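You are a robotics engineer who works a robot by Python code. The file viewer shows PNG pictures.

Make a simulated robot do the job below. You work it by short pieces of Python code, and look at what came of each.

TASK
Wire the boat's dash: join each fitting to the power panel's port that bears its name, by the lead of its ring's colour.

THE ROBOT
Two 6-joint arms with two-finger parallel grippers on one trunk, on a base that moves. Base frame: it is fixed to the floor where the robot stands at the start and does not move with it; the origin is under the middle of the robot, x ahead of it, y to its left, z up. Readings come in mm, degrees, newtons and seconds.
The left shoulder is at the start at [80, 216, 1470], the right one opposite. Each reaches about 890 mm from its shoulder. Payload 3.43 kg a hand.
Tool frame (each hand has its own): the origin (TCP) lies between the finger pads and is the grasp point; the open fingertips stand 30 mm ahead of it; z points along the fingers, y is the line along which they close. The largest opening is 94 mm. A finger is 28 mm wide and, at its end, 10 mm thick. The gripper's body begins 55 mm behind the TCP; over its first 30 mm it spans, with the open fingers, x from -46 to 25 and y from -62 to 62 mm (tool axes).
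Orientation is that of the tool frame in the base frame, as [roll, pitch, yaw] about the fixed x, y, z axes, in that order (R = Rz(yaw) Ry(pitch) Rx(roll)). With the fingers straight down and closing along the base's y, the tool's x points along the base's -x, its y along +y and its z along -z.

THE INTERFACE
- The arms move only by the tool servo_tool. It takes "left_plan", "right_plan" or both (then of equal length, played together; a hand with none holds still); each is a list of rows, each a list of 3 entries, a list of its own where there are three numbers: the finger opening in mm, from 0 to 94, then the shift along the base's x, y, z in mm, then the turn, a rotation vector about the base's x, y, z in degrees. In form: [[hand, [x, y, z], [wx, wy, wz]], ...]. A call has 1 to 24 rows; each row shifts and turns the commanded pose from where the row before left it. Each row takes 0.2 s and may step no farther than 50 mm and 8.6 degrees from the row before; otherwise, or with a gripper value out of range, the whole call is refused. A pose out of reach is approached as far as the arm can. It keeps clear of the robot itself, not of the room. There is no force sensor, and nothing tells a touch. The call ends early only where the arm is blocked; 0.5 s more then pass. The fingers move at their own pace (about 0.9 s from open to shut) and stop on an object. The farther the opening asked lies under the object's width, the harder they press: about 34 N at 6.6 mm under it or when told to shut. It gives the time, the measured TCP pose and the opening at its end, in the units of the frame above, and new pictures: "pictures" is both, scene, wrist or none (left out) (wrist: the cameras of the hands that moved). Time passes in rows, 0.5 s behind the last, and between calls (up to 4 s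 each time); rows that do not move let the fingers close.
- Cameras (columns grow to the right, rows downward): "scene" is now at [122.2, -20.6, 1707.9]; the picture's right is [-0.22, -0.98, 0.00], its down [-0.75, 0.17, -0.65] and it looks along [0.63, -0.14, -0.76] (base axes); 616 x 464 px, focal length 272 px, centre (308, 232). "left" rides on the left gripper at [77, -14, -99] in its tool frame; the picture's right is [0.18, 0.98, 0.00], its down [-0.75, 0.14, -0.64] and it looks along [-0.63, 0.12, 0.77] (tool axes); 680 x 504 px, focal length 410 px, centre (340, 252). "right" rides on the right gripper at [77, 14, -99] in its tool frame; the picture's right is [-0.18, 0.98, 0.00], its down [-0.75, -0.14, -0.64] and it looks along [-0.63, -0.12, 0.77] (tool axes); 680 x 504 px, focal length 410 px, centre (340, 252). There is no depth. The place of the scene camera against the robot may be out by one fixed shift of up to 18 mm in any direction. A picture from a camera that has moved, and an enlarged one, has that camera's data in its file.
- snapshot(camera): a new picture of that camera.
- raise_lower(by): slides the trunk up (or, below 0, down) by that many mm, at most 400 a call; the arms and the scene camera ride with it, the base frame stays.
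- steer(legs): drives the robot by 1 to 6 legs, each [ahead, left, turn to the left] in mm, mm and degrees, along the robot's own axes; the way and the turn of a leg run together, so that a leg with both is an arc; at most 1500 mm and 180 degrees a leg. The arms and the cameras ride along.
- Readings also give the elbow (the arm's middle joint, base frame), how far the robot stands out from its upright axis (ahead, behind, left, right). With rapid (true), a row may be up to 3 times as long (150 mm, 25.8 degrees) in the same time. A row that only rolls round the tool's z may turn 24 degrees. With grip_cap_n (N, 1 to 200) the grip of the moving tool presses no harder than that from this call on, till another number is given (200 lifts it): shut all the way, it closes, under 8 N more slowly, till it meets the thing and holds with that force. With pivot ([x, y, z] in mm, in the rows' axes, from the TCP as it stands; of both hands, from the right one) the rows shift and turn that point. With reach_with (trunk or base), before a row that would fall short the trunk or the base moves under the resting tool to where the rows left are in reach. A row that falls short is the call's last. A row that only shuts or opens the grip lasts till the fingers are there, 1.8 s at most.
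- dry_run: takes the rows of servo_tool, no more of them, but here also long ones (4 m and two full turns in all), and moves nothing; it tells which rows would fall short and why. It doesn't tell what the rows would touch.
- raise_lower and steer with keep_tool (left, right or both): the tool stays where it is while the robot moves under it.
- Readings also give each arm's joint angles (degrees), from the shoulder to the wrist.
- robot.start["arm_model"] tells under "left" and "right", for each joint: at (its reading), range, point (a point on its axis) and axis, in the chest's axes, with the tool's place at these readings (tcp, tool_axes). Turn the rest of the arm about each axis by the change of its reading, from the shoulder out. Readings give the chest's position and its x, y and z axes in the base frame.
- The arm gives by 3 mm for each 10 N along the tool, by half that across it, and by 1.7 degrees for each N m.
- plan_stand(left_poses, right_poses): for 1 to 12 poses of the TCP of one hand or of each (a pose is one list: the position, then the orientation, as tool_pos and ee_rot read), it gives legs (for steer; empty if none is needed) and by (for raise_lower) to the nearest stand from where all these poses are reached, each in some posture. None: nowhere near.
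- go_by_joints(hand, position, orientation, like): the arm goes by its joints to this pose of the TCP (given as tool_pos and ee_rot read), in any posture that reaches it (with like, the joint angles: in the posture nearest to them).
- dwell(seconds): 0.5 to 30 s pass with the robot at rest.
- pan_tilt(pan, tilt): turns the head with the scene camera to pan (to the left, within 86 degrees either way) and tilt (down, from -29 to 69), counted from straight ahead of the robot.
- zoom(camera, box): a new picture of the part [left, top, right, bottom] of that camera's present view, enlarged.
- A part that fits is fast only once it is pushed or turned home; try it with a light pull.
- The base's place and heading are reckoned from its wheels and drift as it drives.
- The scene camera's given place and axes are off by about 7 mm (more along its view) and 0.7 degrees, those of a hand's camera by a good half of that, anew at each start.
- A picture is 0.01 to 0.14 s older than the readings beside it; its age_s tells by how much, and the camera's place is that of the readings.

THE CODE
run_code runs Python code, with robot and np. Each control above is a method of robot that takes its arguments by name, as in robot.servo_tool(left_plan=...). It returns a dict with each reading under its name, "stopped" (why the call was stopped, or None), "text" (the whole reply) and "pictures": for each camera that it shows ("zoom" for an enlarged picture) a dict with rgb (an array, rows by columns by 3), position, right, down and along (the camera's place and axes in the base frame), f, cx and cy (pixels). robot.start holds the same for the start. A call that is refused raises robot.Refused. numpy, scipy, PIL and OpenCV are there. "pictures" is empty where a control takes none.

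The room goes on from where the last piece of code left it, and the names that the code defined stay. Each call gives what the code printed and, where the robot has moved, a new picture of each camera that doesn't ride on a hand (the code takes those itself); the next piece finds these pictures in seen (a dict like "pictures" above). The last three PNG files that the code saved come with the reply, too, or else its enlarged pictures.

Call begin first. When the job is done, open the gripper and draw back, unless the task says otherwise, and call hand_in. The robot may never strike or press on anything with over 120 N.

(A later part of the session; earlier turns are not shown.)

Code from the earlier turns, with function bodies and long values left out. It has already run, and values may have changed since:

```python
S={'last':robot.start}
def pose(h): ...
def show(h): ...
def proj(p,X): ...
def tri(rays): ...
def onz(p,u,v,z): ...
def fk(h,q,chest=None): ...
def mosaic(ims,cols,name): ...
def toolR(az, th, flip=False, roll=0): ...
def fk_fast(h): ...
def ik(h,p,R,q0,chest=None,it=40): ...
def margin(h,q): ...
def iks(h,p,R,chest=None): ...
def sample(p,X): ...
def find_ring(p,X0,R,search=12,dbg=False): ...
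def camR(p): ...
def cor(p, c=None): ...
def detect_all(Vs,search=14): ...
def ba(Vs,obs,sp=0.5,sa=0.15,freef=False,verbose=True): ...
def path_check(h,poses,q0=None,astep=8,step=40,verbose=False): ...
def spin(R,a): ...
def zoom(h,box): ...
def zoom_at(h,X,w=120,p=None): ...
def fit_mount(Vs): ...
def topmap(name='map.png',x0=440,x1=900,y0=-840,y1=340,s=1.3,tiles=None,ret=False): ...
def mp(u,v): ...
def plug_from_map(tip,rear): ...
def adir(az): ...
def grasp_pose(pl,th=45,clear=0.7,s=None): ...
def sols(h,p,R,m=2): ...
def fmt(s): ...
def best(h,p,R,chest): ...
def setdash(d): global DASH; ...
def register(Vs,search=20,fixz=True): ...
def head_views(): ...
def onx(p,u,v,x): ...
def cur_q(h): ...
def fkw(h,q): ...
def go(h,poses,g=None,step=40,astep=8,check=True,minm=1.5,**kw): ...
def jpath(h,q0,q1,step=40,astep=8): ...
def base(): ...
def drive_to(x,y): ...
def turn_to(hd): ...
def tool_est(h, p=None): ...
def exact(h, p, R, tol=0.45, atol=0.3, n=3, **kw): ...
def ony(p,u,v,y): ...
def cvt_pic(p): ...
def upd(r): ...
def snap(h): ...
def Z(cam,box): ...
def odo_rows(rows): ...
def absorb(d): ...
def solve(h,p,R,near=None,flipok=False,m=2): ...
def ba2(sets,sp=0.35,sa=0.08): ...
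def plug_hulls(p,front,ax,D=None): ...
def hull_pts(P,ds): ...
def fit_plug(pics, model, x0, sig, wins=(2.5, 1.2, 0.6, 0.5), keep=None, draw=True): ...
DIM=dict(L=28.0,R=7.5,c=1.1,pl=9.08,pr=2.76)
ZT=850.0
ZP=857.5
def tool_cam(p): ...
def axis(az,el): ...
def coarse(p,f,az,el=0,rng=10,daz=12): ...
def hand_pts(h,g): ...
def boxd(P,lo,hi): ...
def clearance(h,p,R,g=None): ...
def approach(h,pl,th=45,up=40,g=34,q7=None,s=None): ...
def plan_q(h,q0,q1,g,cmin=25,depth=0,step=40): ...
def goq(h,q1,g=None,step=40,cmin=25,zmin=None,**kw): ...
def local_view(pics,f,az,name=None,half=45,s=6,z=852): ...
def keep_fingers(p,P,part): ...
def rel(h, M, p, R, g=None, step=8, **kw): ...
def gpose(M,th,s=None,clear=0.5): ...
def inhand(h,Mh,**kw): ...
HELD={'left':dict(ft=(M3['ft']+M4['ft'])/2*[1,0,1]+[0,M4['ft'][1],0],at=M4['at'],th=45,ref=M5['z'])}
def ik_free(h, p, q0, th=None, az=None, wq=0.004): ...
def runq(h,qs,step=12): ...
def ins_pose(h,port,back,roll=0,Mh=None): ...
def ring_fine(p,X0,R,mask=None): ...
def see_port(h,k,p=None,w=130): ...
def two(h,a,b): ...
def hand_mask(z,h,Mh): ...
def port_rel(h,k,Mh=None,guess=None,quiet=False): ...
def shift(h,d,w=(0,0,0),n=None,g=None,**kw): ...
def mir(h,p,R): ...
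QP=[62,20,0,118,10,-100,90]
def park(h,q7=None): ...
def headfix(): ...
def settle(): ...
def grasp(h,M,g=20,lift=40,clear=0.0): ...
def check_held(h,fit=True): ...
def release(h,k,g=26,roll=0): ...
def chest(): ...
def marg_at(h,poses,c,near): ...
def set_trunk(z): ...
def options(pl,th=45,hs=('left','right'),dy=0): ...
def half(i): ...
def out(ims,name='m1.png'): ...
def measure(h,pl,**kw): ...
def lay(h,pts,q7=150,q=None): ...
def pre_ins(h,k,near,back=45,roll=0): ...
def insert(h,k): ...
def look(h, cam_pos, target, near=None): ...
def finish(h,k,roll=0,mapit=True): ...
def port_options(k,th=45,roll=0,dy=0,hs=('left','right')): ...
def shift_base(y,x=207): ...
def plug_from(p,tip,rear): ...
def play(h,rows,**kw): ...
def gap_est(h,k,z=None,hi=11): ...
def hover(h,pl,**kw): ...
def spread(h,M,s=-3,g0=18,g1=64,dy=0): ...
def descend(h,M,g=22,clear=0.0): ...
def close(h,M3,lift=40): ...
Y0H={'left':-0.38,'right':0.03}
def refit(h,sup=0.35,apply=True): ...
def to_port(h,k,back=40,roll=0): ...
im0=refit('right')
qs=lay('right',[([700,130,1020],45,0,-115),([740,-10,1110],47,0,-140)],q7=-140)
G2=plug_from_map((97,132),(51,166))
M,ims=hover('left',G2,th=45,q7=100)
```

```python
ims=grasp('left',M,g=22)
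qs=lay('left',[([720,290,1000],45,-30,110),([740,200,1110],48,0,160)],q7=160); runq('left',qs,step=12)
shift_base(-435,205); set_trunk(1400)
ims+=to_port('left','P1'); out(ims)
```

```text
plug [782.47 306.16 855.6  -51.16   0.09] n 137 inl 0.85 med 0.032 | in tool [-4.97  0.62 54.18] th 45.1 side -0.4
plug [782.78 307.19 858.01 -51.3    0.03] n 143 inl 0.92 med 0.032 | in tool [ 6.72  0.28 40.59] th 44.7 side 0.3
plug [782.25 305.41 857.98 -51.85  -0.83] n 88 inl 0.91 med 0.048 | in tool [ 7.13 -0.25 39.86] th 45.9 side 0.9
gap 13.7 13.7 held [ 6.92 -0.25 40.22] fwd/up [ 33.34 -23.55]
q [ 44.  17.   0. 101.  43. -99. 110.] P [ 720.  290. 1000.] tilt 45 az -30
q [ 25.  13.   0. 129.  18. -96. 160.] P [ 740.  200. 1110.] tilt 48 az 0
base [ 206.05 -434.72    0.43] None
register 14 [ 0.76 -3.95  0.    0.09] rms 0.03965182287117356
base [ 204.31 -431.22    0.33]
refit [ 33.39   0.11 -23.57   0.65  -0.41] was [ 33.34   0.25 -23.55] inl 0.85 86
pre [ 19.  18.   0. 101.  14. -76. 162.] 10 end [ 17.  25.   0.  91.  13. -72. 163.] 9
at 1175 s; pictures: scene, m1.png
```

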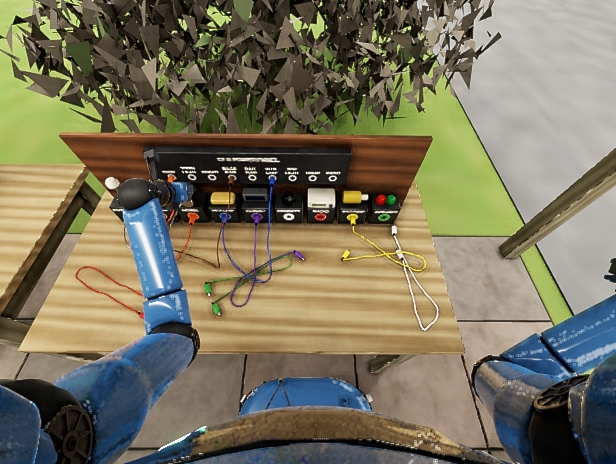

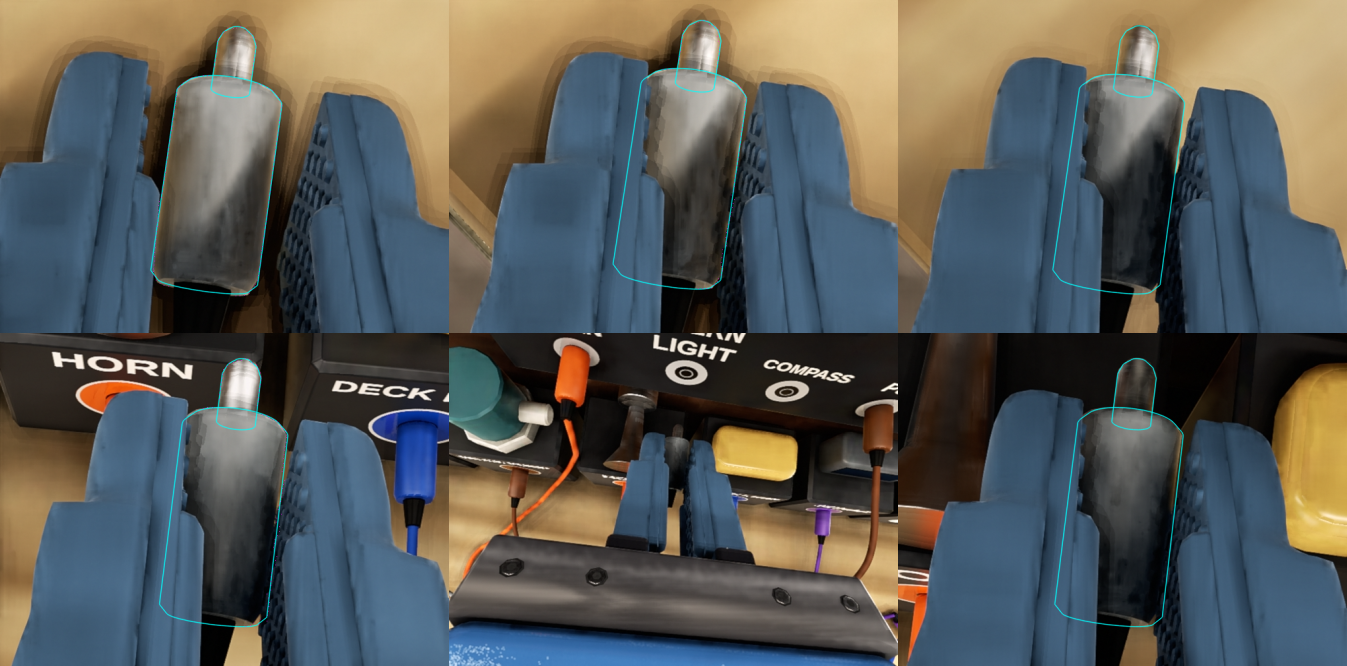

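```python
finish('left','P1')
```

```text
P1 port-plug [40.52 -1.31 -0.05] port dev [ 0.64 -0.37 -0.42] n 114 rms 0.033 Rz/Ry 1.003 axis az/el -0.1 0.3
P1 port-plug [20.83  1.05 -0.67] port dev [ 1.51  0.3  -0.28] n 117 rms 0.036 Rz/Ry 1.003 axis az/el -0.1 0.4
P1 port-plug [13.08 -0.4  -0.86] port dev [ 2.18  1.64 -0.85] n 104 rms 0.032 Rz/Ry 1.003 axis az/el 0.1 0.4
P1 port-plug [12.31  0.25 -0.14] port dev [ 1.71  0.82 -0.56] n 102 rms 0.031 Rz/Ry 1.003 axis az/el -0.0 0.3
gaps: entering 6.1 pushed 0.3 pulled 0.4
seated True
at 1189 s; pictures: scene, m1.png, map.png
```

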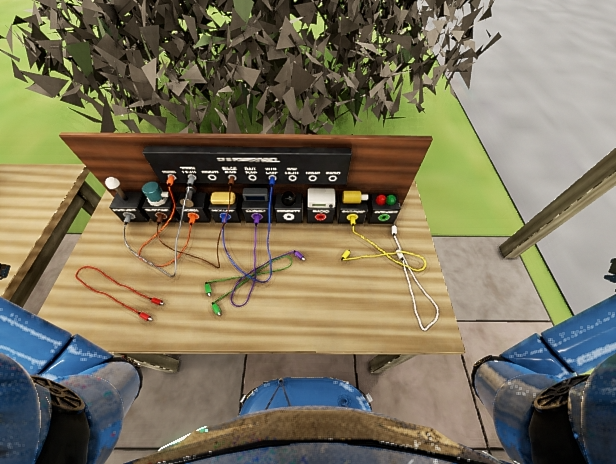

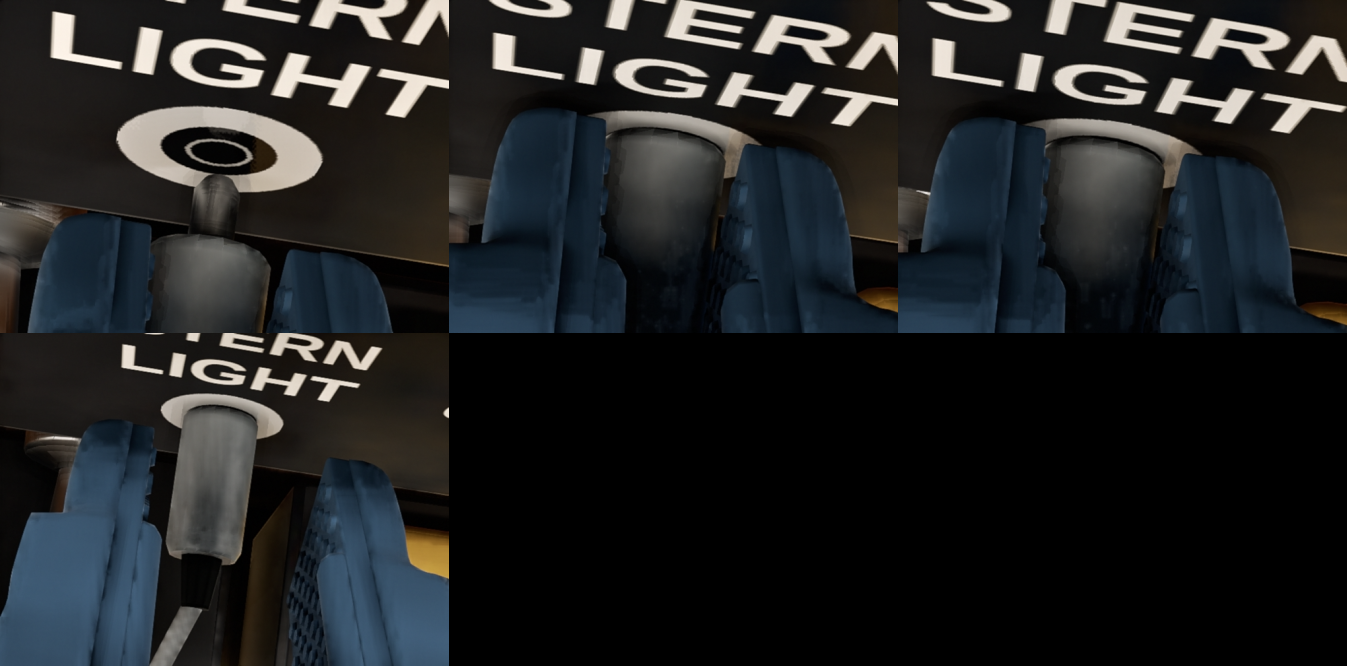

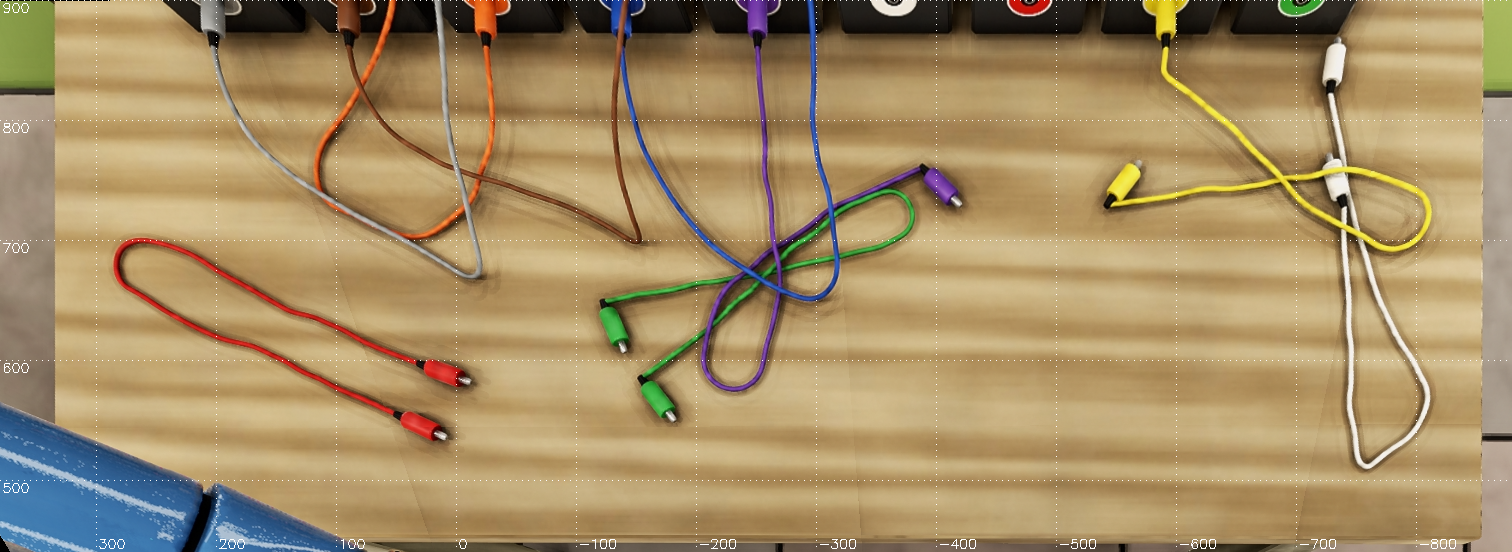

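```python
G0=plug_from_map((625,352),(604,299)); G1=plug_from_map((675,421),(641,375)); print(G0,options(G0,0)); print(G1,options(G1,0))
set_trunk(1430)
M,ims=hover('left',G0,th=0,q7=0)
```

```text
{'front': array([ 615.5 , -137.33,  857.5 ]), 'az': np.float64(-158.38522105721376)} {('left', 1390): (-1, 7), ('left', 1420): (4, 7), ('left', 1450): (10, 7), ('left', 1480): (15, 7), ('right', 1330): (16, 34), ('right', 1360): (10, 34)}
{'front': array([ 556.87, -176.8 ,  857.5 ]), 'az': np.float64(-143.53076560994822)} {('left', 1390): (-2, 27), ('left', 1420): (4, 27), ('left', 1450): (10, 27), ('left', 1480): (15, 27), ('right', 1330): (5, 22), ('right', 1360): (9, 22), ('right', 1390): (14, 22), ('right', 1420): (20, 22), ('right', 1450): (17, 22), ('right', 1480): (5, 22)}
q [  13.   -0.    0.  100.   -0. -100.    8.] m 15 dash clearance 177
plug [ 612.4  -137.74  857.34 -156.43   -0.37] n 136 inl 0.99 med 0.021 | in tool [17.22 -0.88 64.69] th 0.6 side -1.7
at 1195 s; pictures: scene, m1.png
```

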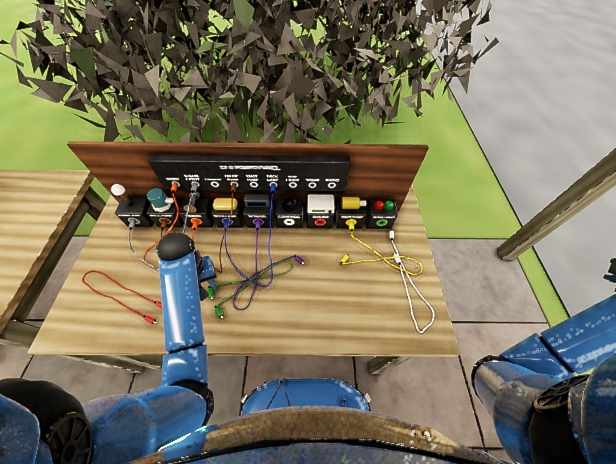

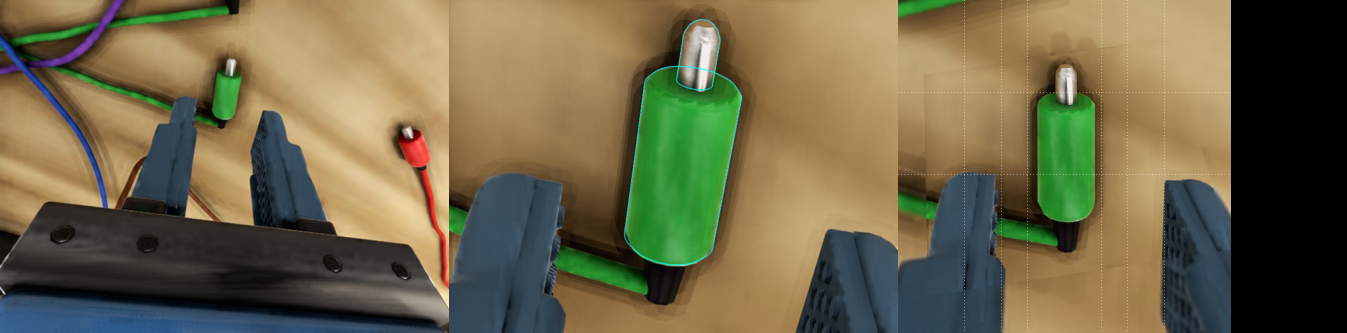

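```python
def vgrasp(h,M,g=24,s=12,lift=30):
    p,R=gpose(M,M['th'],s,0.8); rel(h,M,p+[0,0,15],R,g=g); shift(h,[0,0,-15]); play(h,[[0,[0,0,0],[0,0,0]]]); shift(h,[0,0,lift],n=3); print('gap',S['last'][h+'_finger_gap'])
vgrasp('left',M)
p,R=pose('left'); go('left',[([600,-20,915],R),([580,100,925],R)],step=10); z=zoom('scene',[130,230,330,350])
go('left',[([570,230,940],R)],step=10); z2_=zoom('scene',[130,230,330,350]); mosaic([z['rgb'],z2_['rgb']],2,'m1.png')
```

```text
gap 13.6
at 1208 s; pictures: scene, m1.png
```

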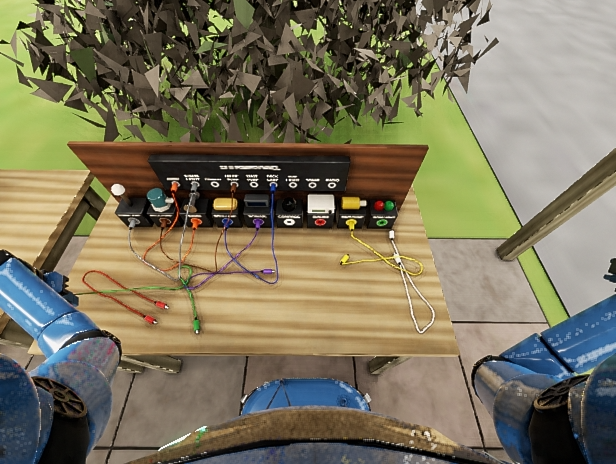

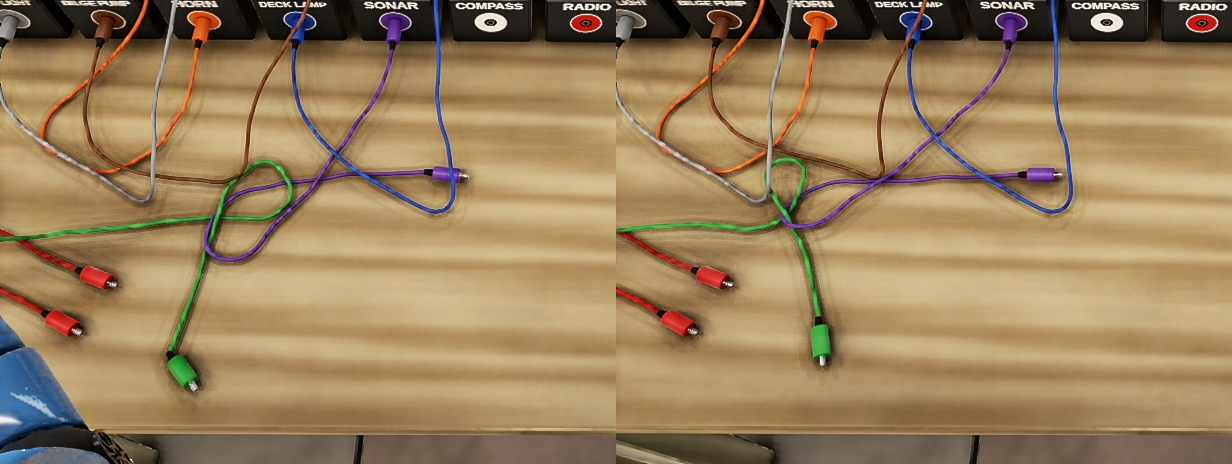

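```python
z=zoom('scene',[160,255,220,315])
a=look('right',[640,-230,1060],[660,-45,860]); z3=zoom_at('right',[665,-45,860],220,a)
mosaic([z['rgb'],z3['rgb']],2,'m1.png')
```

```text
STOPPED None ["right hand out of reach, approached as far as the arm can: row 6 (row 6: the arm would meet the robot's body; short by 5.0 mm and 0.0 degrees)"]
Traceback (most recent call last):
  File "code137", line 3, in <module>
    a=look('right',[640,-230,1060],[660,-45,860]); z3=zoom_at('right',[665,-45,860],220,a)
  File "code91", line 13, in look
    goq(h,best[1],g=94); return cor(snap(h))
    ~~~^^^^^^^^^^^^^^^^
  File "code64", line 21, in goq
    return play(h,rows,**kw)
  File "code109", line 5, in play
    if r['stopped'] or 'out of reach' in r['text']: raise Exception('move fell short')
                                                    ^^^^^^^^^^^^^^^^^^^^^^^^^^^^^^^^^^
Exception: move fell short
at 1217 s; pictures: scene, 1364_zoom.png
```

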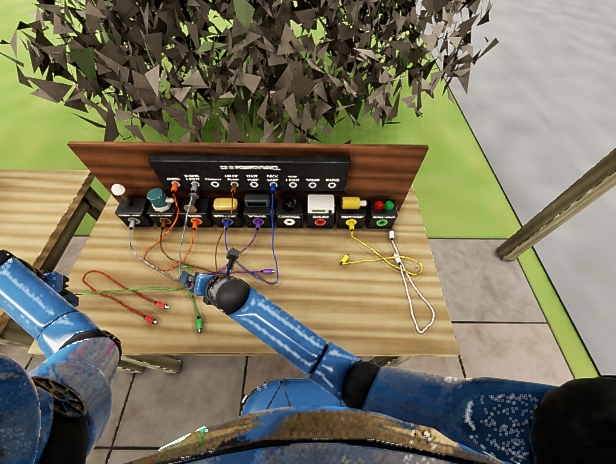

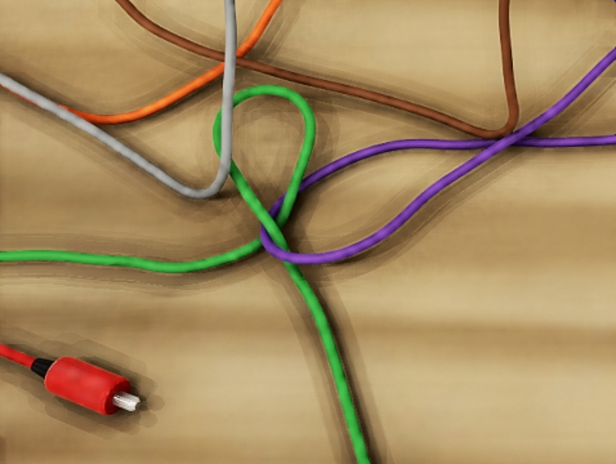

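```python
park('right'); show('left')
qs=lay('left',[([590,150,1010],3,None,0),([600,90,1030],5,None,-150)],q7=-150); runq('left',qs,step=15)
qs=lay('left',[([640,20,1130],35,None,-150),([650,-10,1230],52,None,-150)],q7=-150); runq('left',qs,step=10)
a=cor(snap('scene')); z=zoom('scene',[110,170,310,340])
```

```text
left [570.11, 228.57, 941.26] [179.8, 0.2, -156.584] gap 13.6 J [56.9, 29.1, 0.0, 70.0, 0.0, -98.7, -33.7] t 1224.8
q [  50.   19.    0.   98.    0. -110.    0.] P [ 590.  150. 1009.] tilt 7 az 50
q [  44.   11.    0.  112.    0. -110. -150.] P [ 600.   90. 1028.] tilt 13 az 44
q [  33.    7.    0.  134.   -0. -106. -150.] P [ 640.   20. 1130.] tilt 35 az 34
q [  43.   12.    0.  142.   32. -107. -150.] P [ 650.  -10. 1230.] tilt 52 az 3
at 1241 s; pictures: scene, 1375_zoom.png
```

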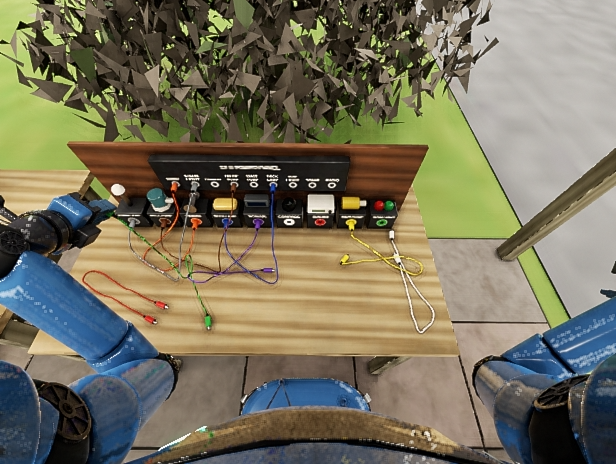

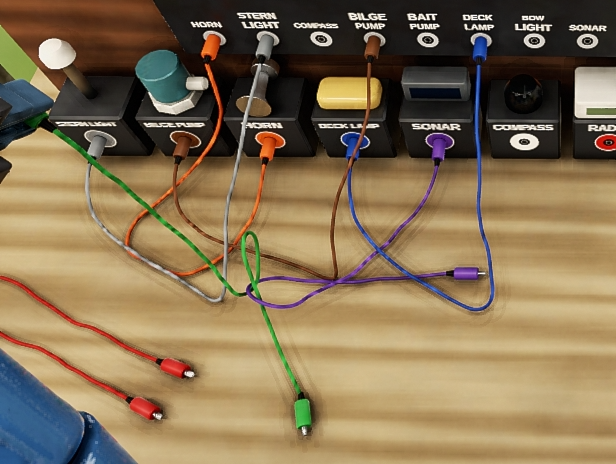

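```python
qs=lay('left',[([660,-30,1330],66,None,-150)],q7=-150); runq('left',qs,step=8); upd(robot.dwell(seconds=1)); z=zoom('scene',[110,170,310,340])
qs=lay('left',[([670,-50,1430],80,None,-150)],q7=-150); runq('left',qs,step=8); upd(robot.dwell(seconds=1)); z2_=zoom('scene',[110,170,310,340])
mosaic([z['rgb'],z2_['rgb']],2,'m1.png')
```

```text
q [  49.   24.    0.  142.   55. -106. -150.] P [ 660.  -30. 1330.] tilt 66 az -11
q [  49.   34.    0.  142.   64.  -98. -150.] P [ 670.  -50. 1430.] tilt 80 az -16
at 1251 s; pictures: scene, m1.png
```

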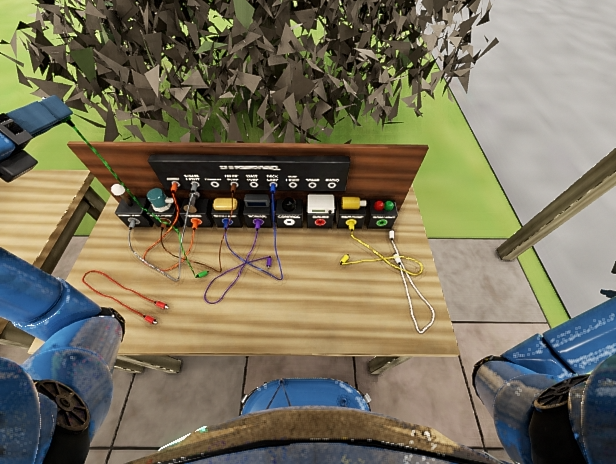

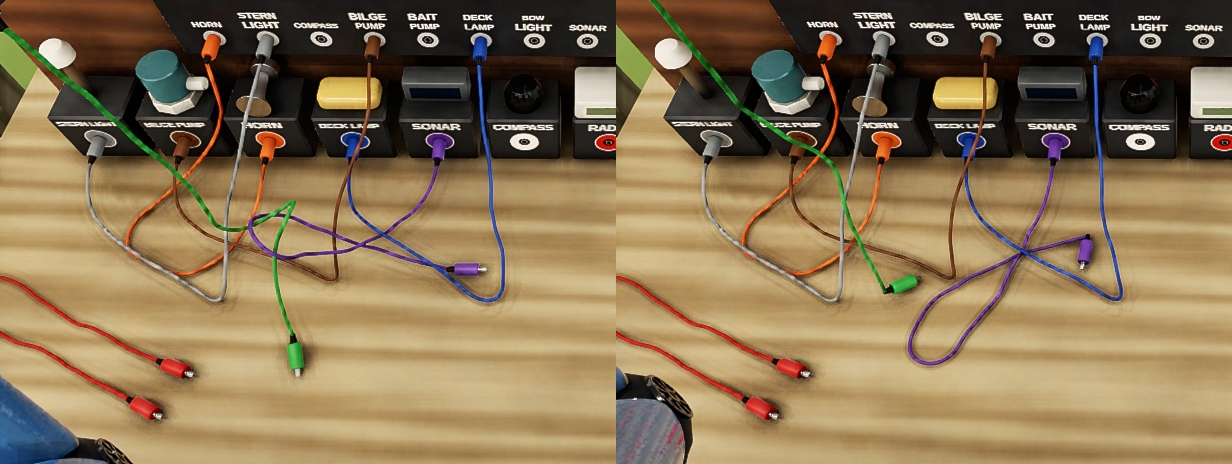

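```python
qs=lay('left',[([690,-90,1540],95,None,-150)],q7=-150); runq('left',qs,step=12)
shift_base(-450,100)
qs=lay('left',[([560,-215,1510],92,None,-150)],q7=-150); runq('left',qs,step=12); upd(robot.dwell(seconds=3))
qs=lay('left',[([558,-220,1480],90),([545,-330,1370],78),([530,-450,1250],62),([525,-560,1140],45),([540,-640,1040],22),([590,-660,950],3)],q7=-135); runq('left',qs)
z=zoom('scene',[180,220,460,400]); show('left')
```

```text
q [  41.   45.    0.  142.   57.  -89. -150.] P [ 690.  -90. 1540.] tilt 95 az -17
base [  91.36 -449.86    0.44] None
register 13 [-1.6   0.49 -0.    0.05] rms 0.03316345002433778
base [  95.07 -449.94    0.39]
q [  33.   41.    0.  142.   77.  -89. -150.] P [ 560. -215. 1510.] tilt 92 az -43
q [  33.   37.    0.  142.   80.  -90. -135.] P [ 558. -220. 1480.] tilt 90 az -46
q [  16.   24.    0.  142.   78.  -99. -135.] P [ 545. -330. 1370.] tilt 78 az -64
q [ -11.   11.    0.  142.   47. -100. -135.] P [ 530. -450. 1250.] tilt 62 az -65
q [ -32.   12.    0.  123.   28.  -98. -135.] P [ 525. -560. 1140.] tilt 45 az -73
q [ -43.   26.    0.   91.   16. -101. -135.] P [ 540. -640. 1040.] tilt 22 az -90
q [ -45.   44.    0.   46.    3.  -89. -135.] P [ 590. -660.  950.] tilt 3 az -127
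left [591.85, -660.97, 949.16] [177.5, 1.8, 0.464] gap 13.3 J [-45.1, 43.6, 0.0, 46.1, 3.0, -89.2, -134.9] t 1284.1
at 1284 s; pictures: scene, 1389_zoom.png, 1390_zoom.png, 1397_zoom.png
```

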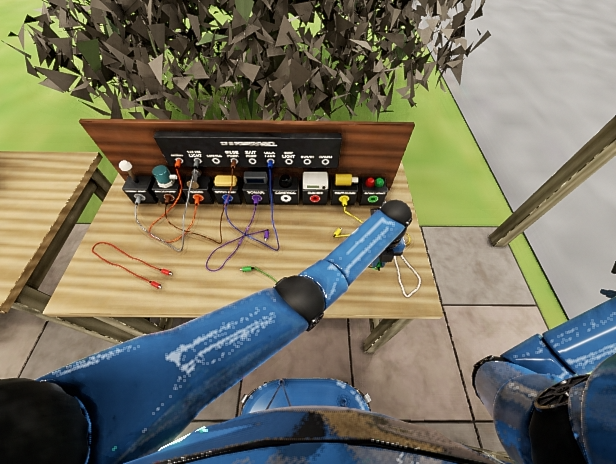

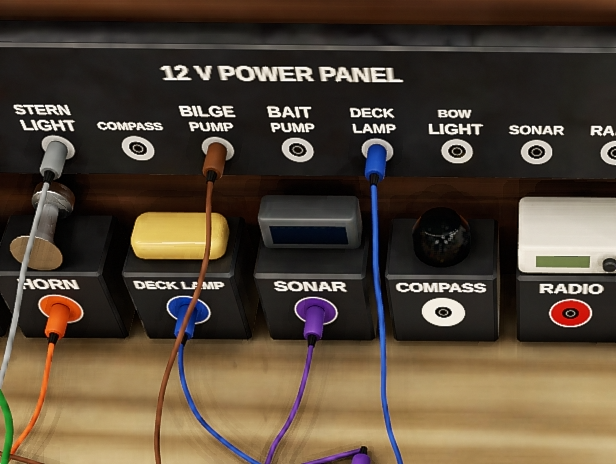

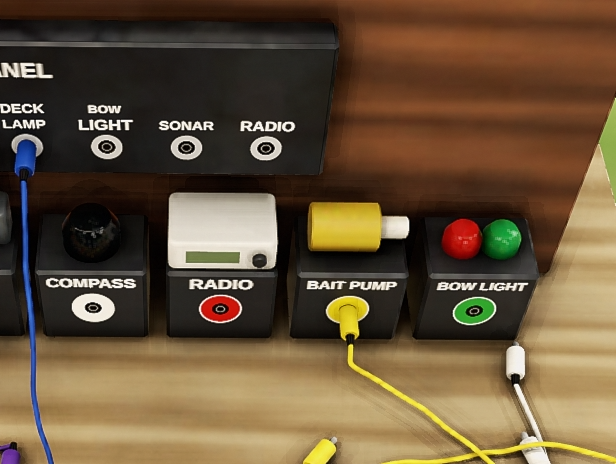

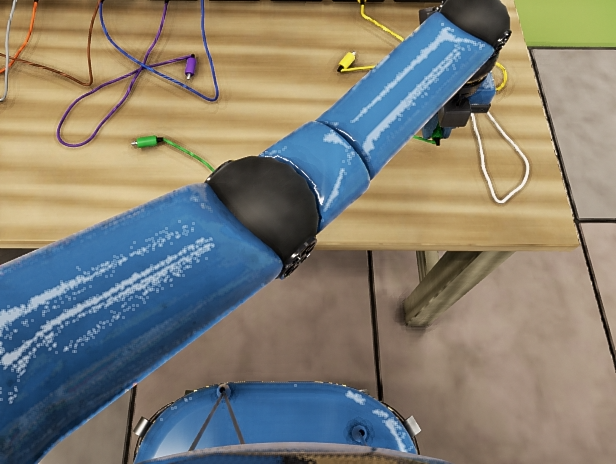

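```python
def putdown(h,xy,az,th=0,g=26):
    R=toolR(az,th,True); zt=ZT+1.6+30*np.cos(np.radians(th))+14*abs(np.sin(np.radians(th)))
    go(h,[([xy[0],xy[1],zt+25],R)],step=10); s=snap(h); P,_=tool_est(h,s); shift(h,[0,0,zt-P[2]],n=4); shift(h,[0,0,0],g=g); shift(h,[0,0,70],n=4)
upd(robot.raise_lower(by=-50,keep_tool='left'))
putdown('left',[600,-660],0); park('left'); shift_base(-400,205); headfix(); m=topmap(y1=380,y0=-880,s=1.2)
```

```text
base [ 203.2  -401.98    0.42] None
register 12 [ 1.66  0.88  0.03 -0.01] rms 0.1389990271046951
base [ 202.72 -400.07    0.44]
at 1303 s; pictures: scene, map.png
```

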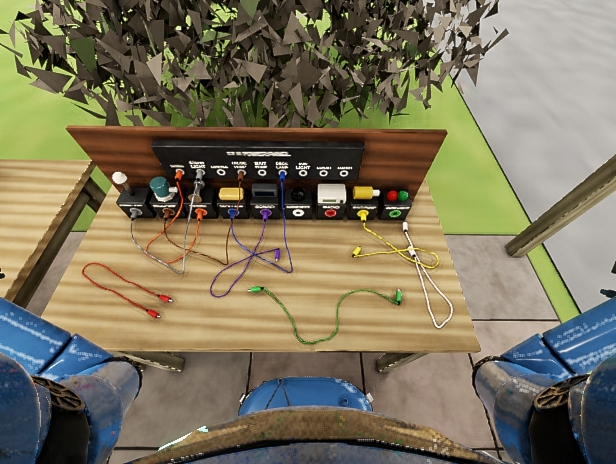

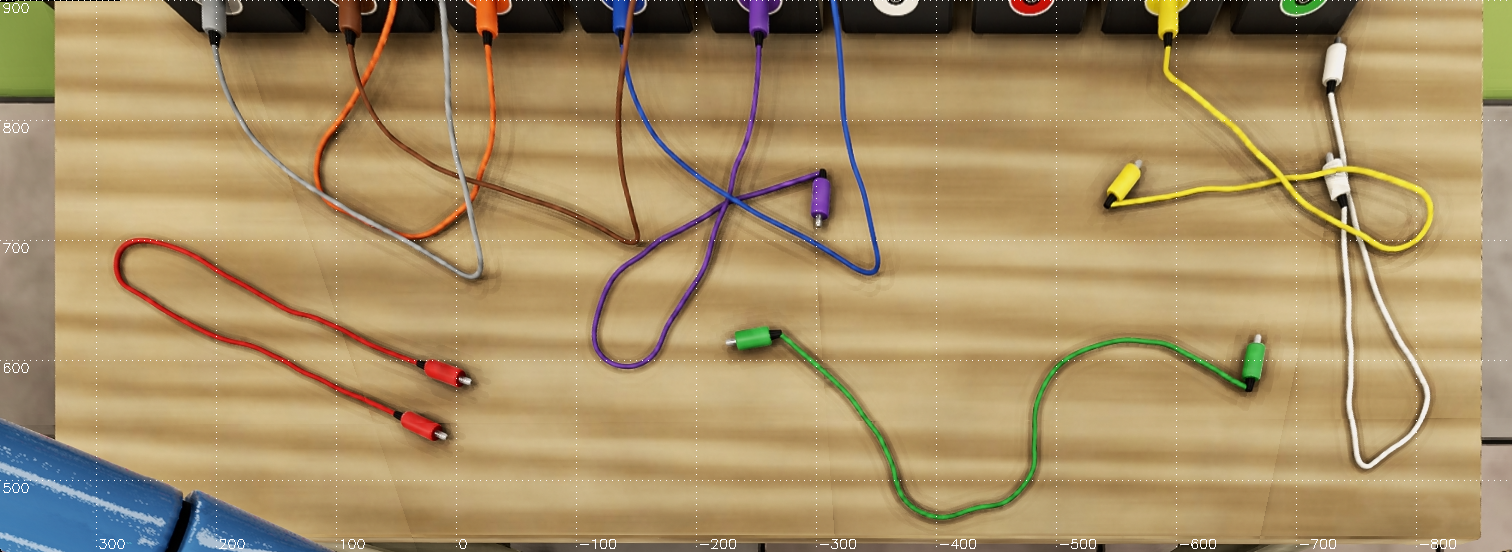

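```python
headfix(); topmap(y1=380,y0=-880,s=1.2)
print(base(), chest())
import inspect
```

```text
[ 202.72 -400.07    0.44] [ 202.72 -400.07 1380.63]
at 1303 s; pictures: map.png
```

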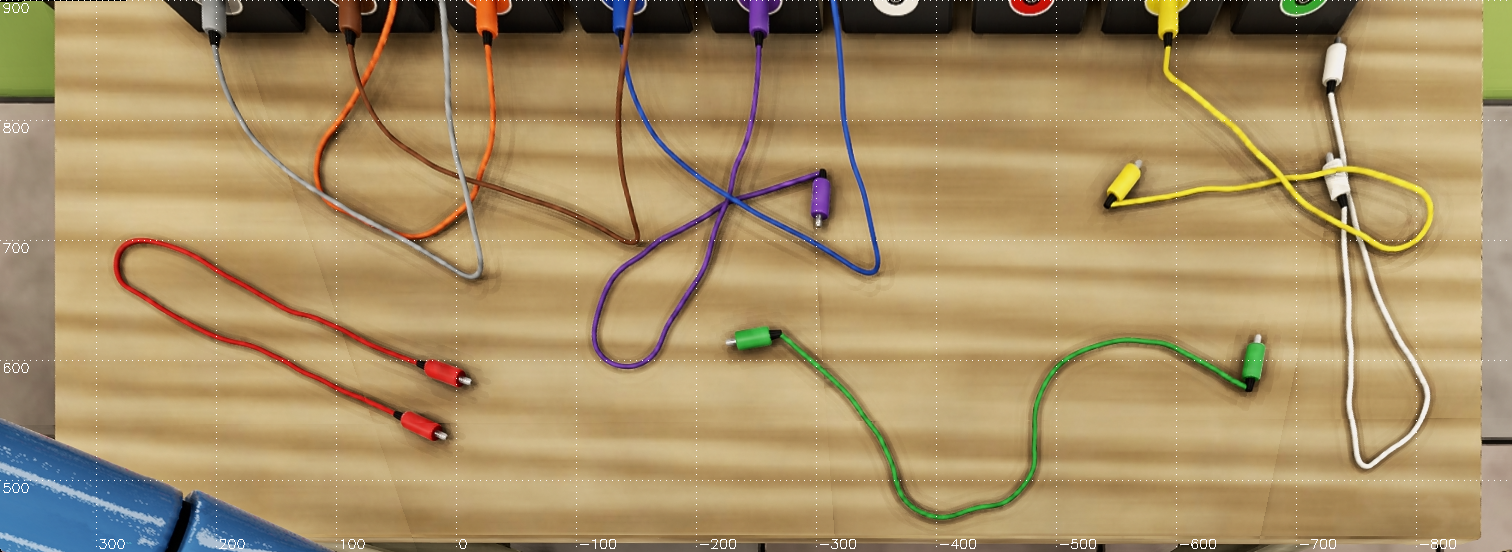

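```python
print(QP)
s=snap('scene'); out([s['rgb']])
from PIL import Image
Image.fromarray(s['rgb']).resize((1232,928)).save('sc.png')
```

```text
[62, 20, 0, 118, 10, -100, 90]
at 1303 s; pictures: m1.png, sc.png
```

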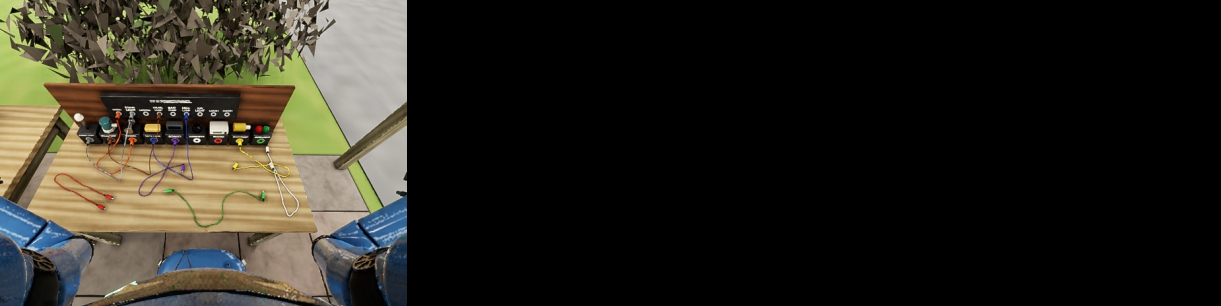

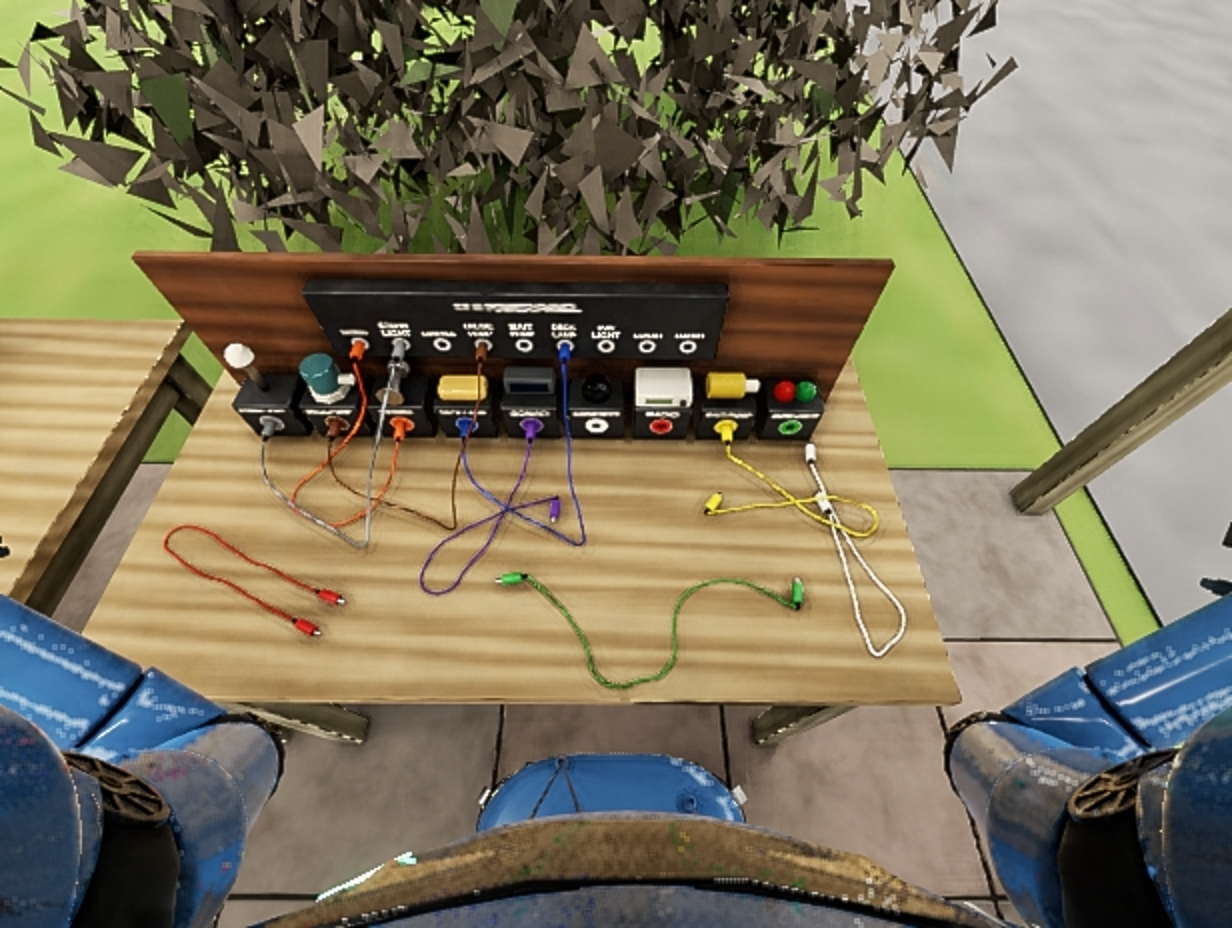

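```python
pl=plug_from_map((819,228),(822,169)); print(pl)
print('pick v',options(pl,th=0))
for az in (180,225,270,315,350):
    print(az,options(dict(front=np.array([690,-440,ZP]),az=az),th=0))
print('stage',options(dict(front=np.array([700,-440,ZP]),az=0)))
print('port',port_options('P7'))
z=zoom_at('scene',np.array([720,-260,855.]),110); Image.fromarray(z['rgb']).save('z.png')
```

```text
{'front': array([ 720.35, -303.03,  857.5 ]), 'az': np.float64(177.08916217383225)}
pick v {('left', 1330): (-5, 11), ('left', 1360): (0, 11), ('left', 1390): (5, 11), ('left', 1420): (10, 11), ('left', 1450): (15, 11), ('left', 1480): (20, 11), ('right', 1330): (4, 37), ('right', 1360): (9, 37), ('right', 1390): (13, 37), ('right', 1420): (19, 37), ('right', 1450): (20, 37), ('right', 1480): (10, 37)}
180 {('left', 1330): (-2, 31), ('left', 1360): (2, 31), ('left', 1390): (7, 31), ('left', 1420): (12, 31), ('left', 1450): (17, 31), ('left', 1480): (23, 31), ('right', 1360): (-1, 22), ('right', 1390): (4, 22), ('right', 1420): (9, 22), ('right', 1450): (14, 22), ('right', 1480): (20, 22)}
225 {('left', 1330): (-3, 75), ('left', 1360): (1, 75), ('left', 1390): (6, 75), ('left', 1420): (11, 75), ('left', 1450): (17, 75), ('left', 1480): (22, 75), ('right', 1360): (-1, -21), ('right', 1390): (4, -21), ('right', 1420): (9, -21), ('right', 1450): (14, -21), ('right', 1480): (20, -21)}
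270 {('left', 1330): (-4, 120), ('left', 1360): (1, 120), ('left', 1390): (5, 120), ('left', 1420): (10, 120), ('left', 1450): (16, 120), ('left', 1480): (21, 120), ('right', 1360): (-1, -65), ('right', 1390): (4, -65), ('right', 1420): (9, -65), ('right', 1450): (14, -65), ('right', 1480): (19, -65)}
315 {('left', 1330): (-5, 166), ('left', 1360): (0, 166), ('left', 1390): (5, 166), ('left', 1420): (5, 166), ('left', 1450): (5, 166), ('left', 1480): (5, 166), ('right', 1360): (-2, -109), ('right', 1390): (3, -109), ('right', 1420): (8, -109), ('right', 1450): (13, -109), ('right', 1480): (18, -109)}
350 {('left', 1330): (-5, -157), ('left', 1360): (0, -157), ('left', 1390): (5, -157), ('left', 1420): (10, -157), ('left', 1450): (15, -157), ('left', 1480): (15, -157), ('right', 1360): (-3, -145), ('right', 1390): (2, -145), ('right', 1420): (8, -145), ('right', 1450): (13, -145), ('right', 1480): (18, -145)}
stage {('left', 1330): (32, -133), ('left', 1360): (36, -130), ('left', 1390): (39, -127), ('left', 1420): (42, -124), ('left', 1450): (45, -120), ('left', 1480): (45, -116), ('right', 1330): (24, -143), ('right', 1360): (27, -140), ('right', 1390): (30, -137), ('right', 1420): (32, -134), ('right', 1450): (35, -131), ('right', 1480): (38, -127)}
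port {('left', 1330): (17, -154), ('left', 1360): (18, -152), ('left', 1390): (20, -151), ('left', 1420): (22, -149), ('left', 1450): (24, -147), ('left', 1480): (26, -145), ('right', 1330): (8, -163), ('right', 1360): (9, -162), ('right', 1390): (10, -160), ('right', 1420): (12, -159), ('right', 1450): (13, -157), ('right', 1480): (15, -156)}
at 1303 s; pictures: z.png
```

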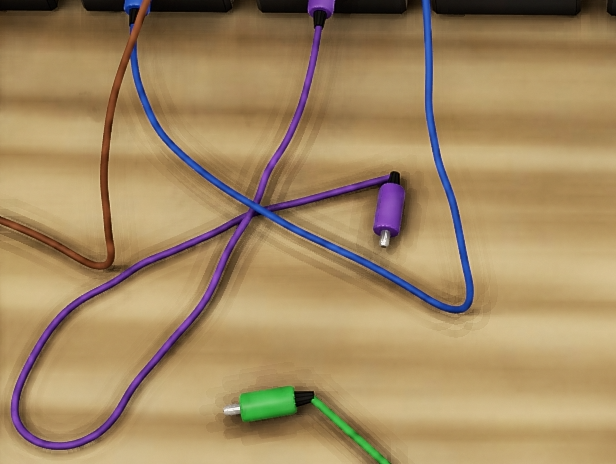

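```python
set_trunk(1450); h='right'
M,ims=hover(h,pl,th=0,q7=37,g=28)
```

```text
q [-34.  35.   0.  45.   0. -80.  38.] m 35 dash clearance 88
plug [ 718.93 -301.11  856.24  175.93   -0.26] n 139 inl 0.98 med 0.015 | in tool [17.23  1.42 65.73] th 0.5 side 1.5
at 1312 s; pictures: scene, m1.png
```

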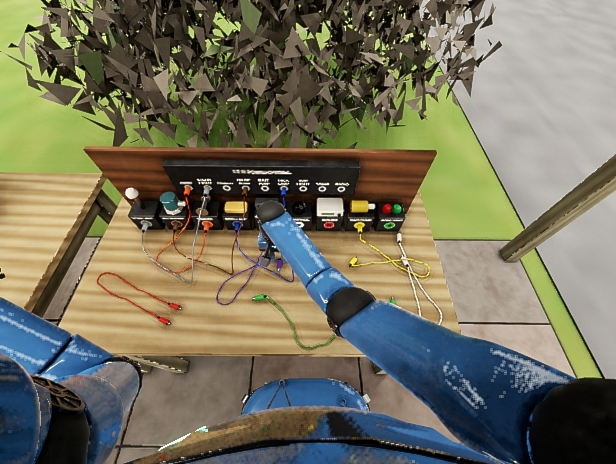

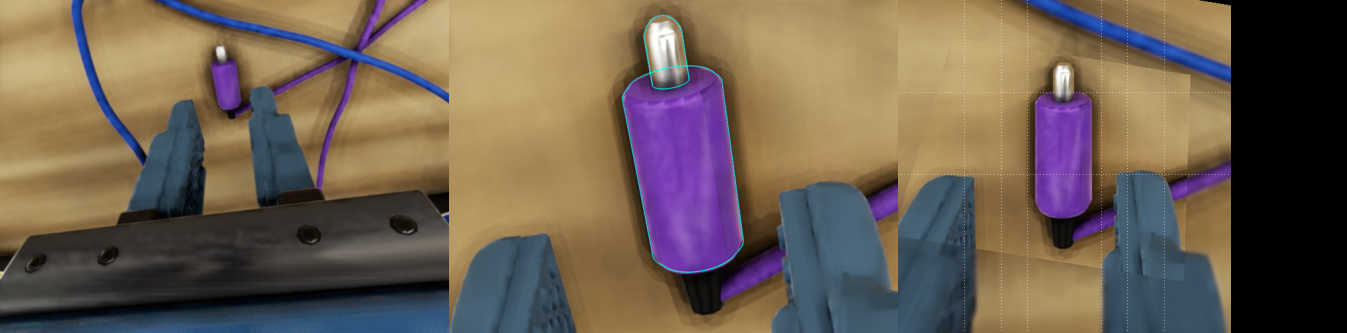

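```python
vgrasp(h,M,g=22,s=8,lift=40)
a=snap(h)
shift(h,[0,0,80],n=6)
b=snap(h); z=zoom_at('scene',np.array([720,-260,880.]),160); out([a['rgb'],b['rgb'],z['rgb']])
```

```text
gap 13.5
at 1318 s; pictures: scene, m1.png
```

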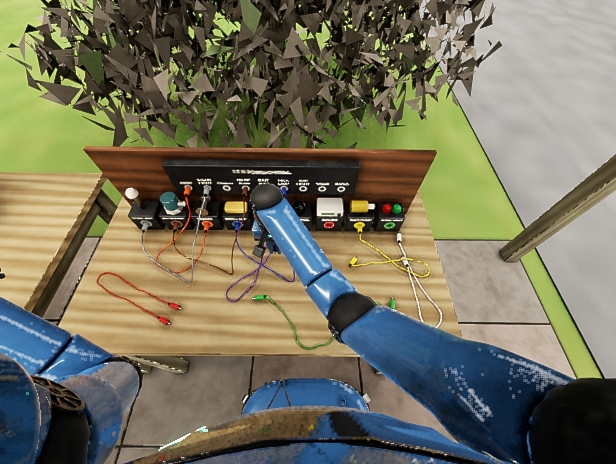

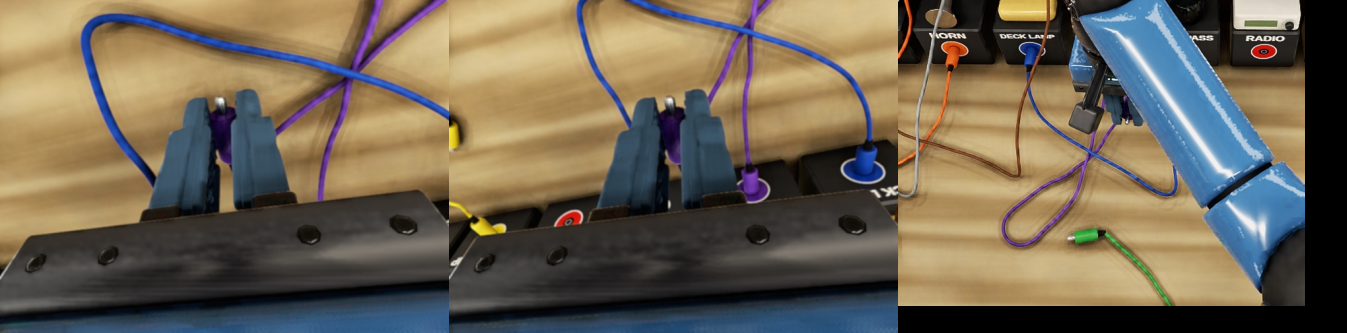

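```python
p,R=pose(h); print(p)
go(h,[([705,-290,1080],toolR(200,0,True)),([660,-300,1090],toolR(250,0,True))],step=15)
a=snap(h); z=zoom_at('scene',np.array([720,-260,880.]),160); out([a['rgb'],z['rgb']]); print(cur_q(h))
```

```text
[ 725.15 -304.08  997.53]
Traceback (most recent call last):
  File "code147", line 2, in <module>
    go(h,[([705,-290,1080],toolR(200,0,True)),([660,-300,1090],toolR(250,0,True))],step=15)
    ~~^^^^^^^^^^^^^^^^^^^^^^^^^^^^^^^^^^^^^^^^^^^^^^^^^^^^^^^^^^^^^^^^^^^^^^^^^^^^^^^^^^^^^
  File "code26", line 14, in go
    if m<minm: raise Exception(f'path margin {m} {q}')
               ^^^^^^^^^^^^^^^^^^^^^^^^^^^^^^^^^^^^^^^
Exception: path margin -8.717819551701353 [ -39.7    28.57    0.     95.17    0.02 -123.72  -29.85]
at 1318 s; pictures: none, as the robot has not moved
```

```python
qs=lay(h,[((715,-295,1080),15,None,25),((670,-300,1110),28,None,-20)])
runq(h,qs,step=12)
a=snap(h); z=zoom_at('scene',np.array([720,-260,880.]),160); out([a['rgb'],z['rgb']]); print(cur_q(h))
```

```text
q [ -36.   26.    0.   95.   -0. -107.   25.] P [ 715. -295. 1080.] tilt 15 az 37
q [ -39.   16.    0.  114.   -0. -103.  -20.] P [ 670. -300. 1110.] tilt 28 az 39
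[ -39.1   16.6    0.   114.3   -0.2 -103.   -19.9]
at 1322 s; pictures: scene, m1.png
```

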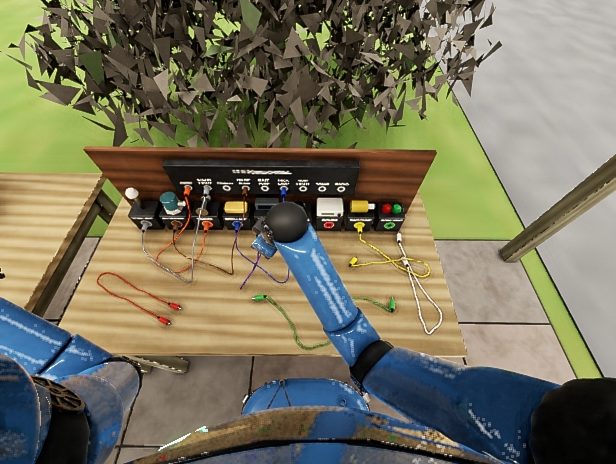

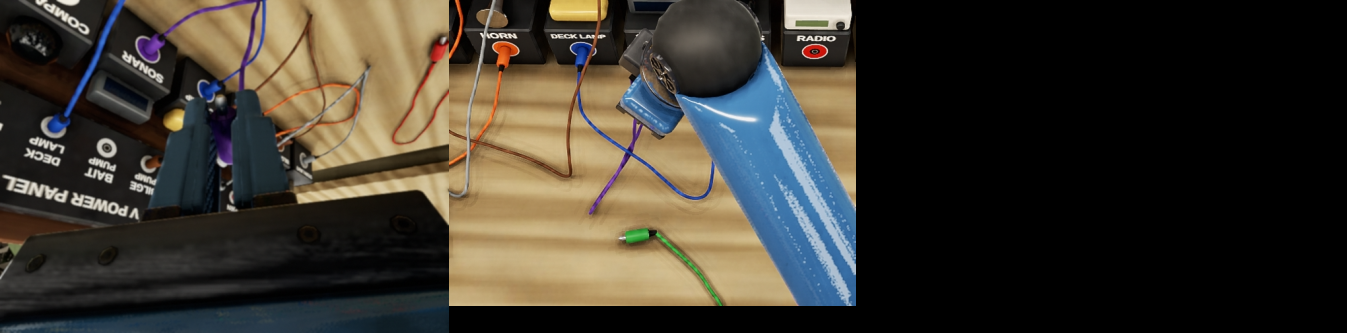

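```python
qs=lay(h,[((710,-280,1200),40,None,-20),((720,-270,1290),58,None,-20)])
runq(h,qs,step=12)
a=snap(h); z=zoom_at('scene',np.array([720,-260,880.]),160); out([a['rgb'],z['rgb']]); print(cur_q(h))
```

```text
q [ -38.   24.    0.  117.   -0. -101.  -20.] P [ 710. -280. 1200.] tilt 40 az 38
q [-38.  26.   0. 124.  -0. -92. -20.] P [ 720. -270. 1290.] tilt 58 az 38
[-37.6  25.7   0.  124.5   0.5 -91.9 -20.5]
at 1326 s; pictures: scene, m1.png
```

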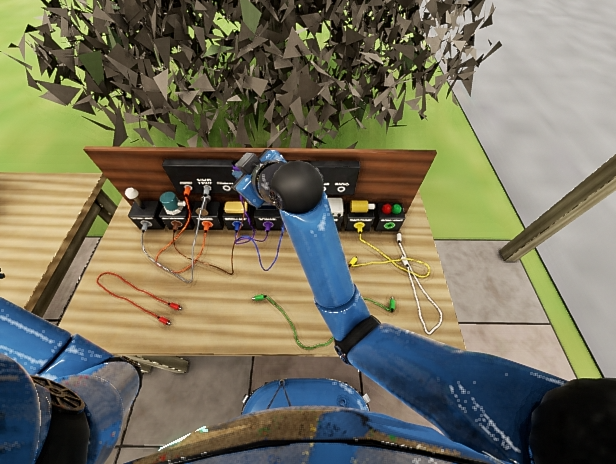

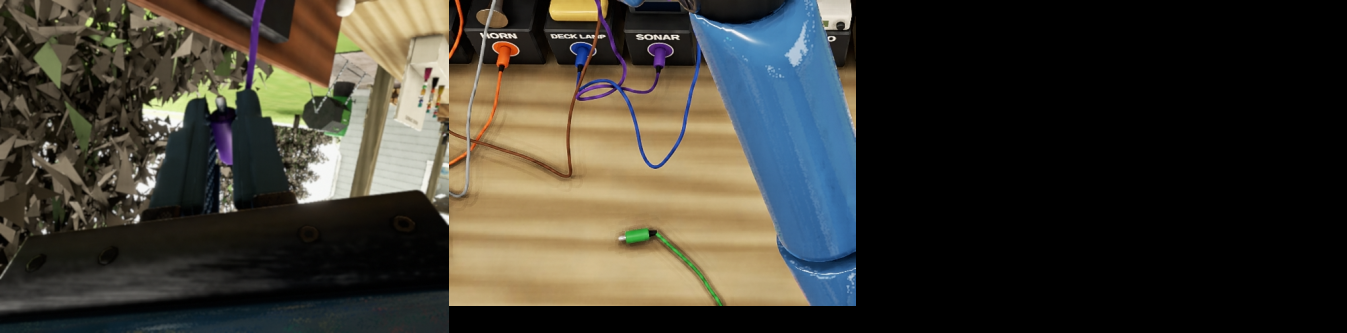

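```python
z=zoom_at('scene',np.array([800,-220,900.]),90); Image.fromarray(z['rgb']).save('z.png')
```

```text
at 1326 s; pictures: z.png
```

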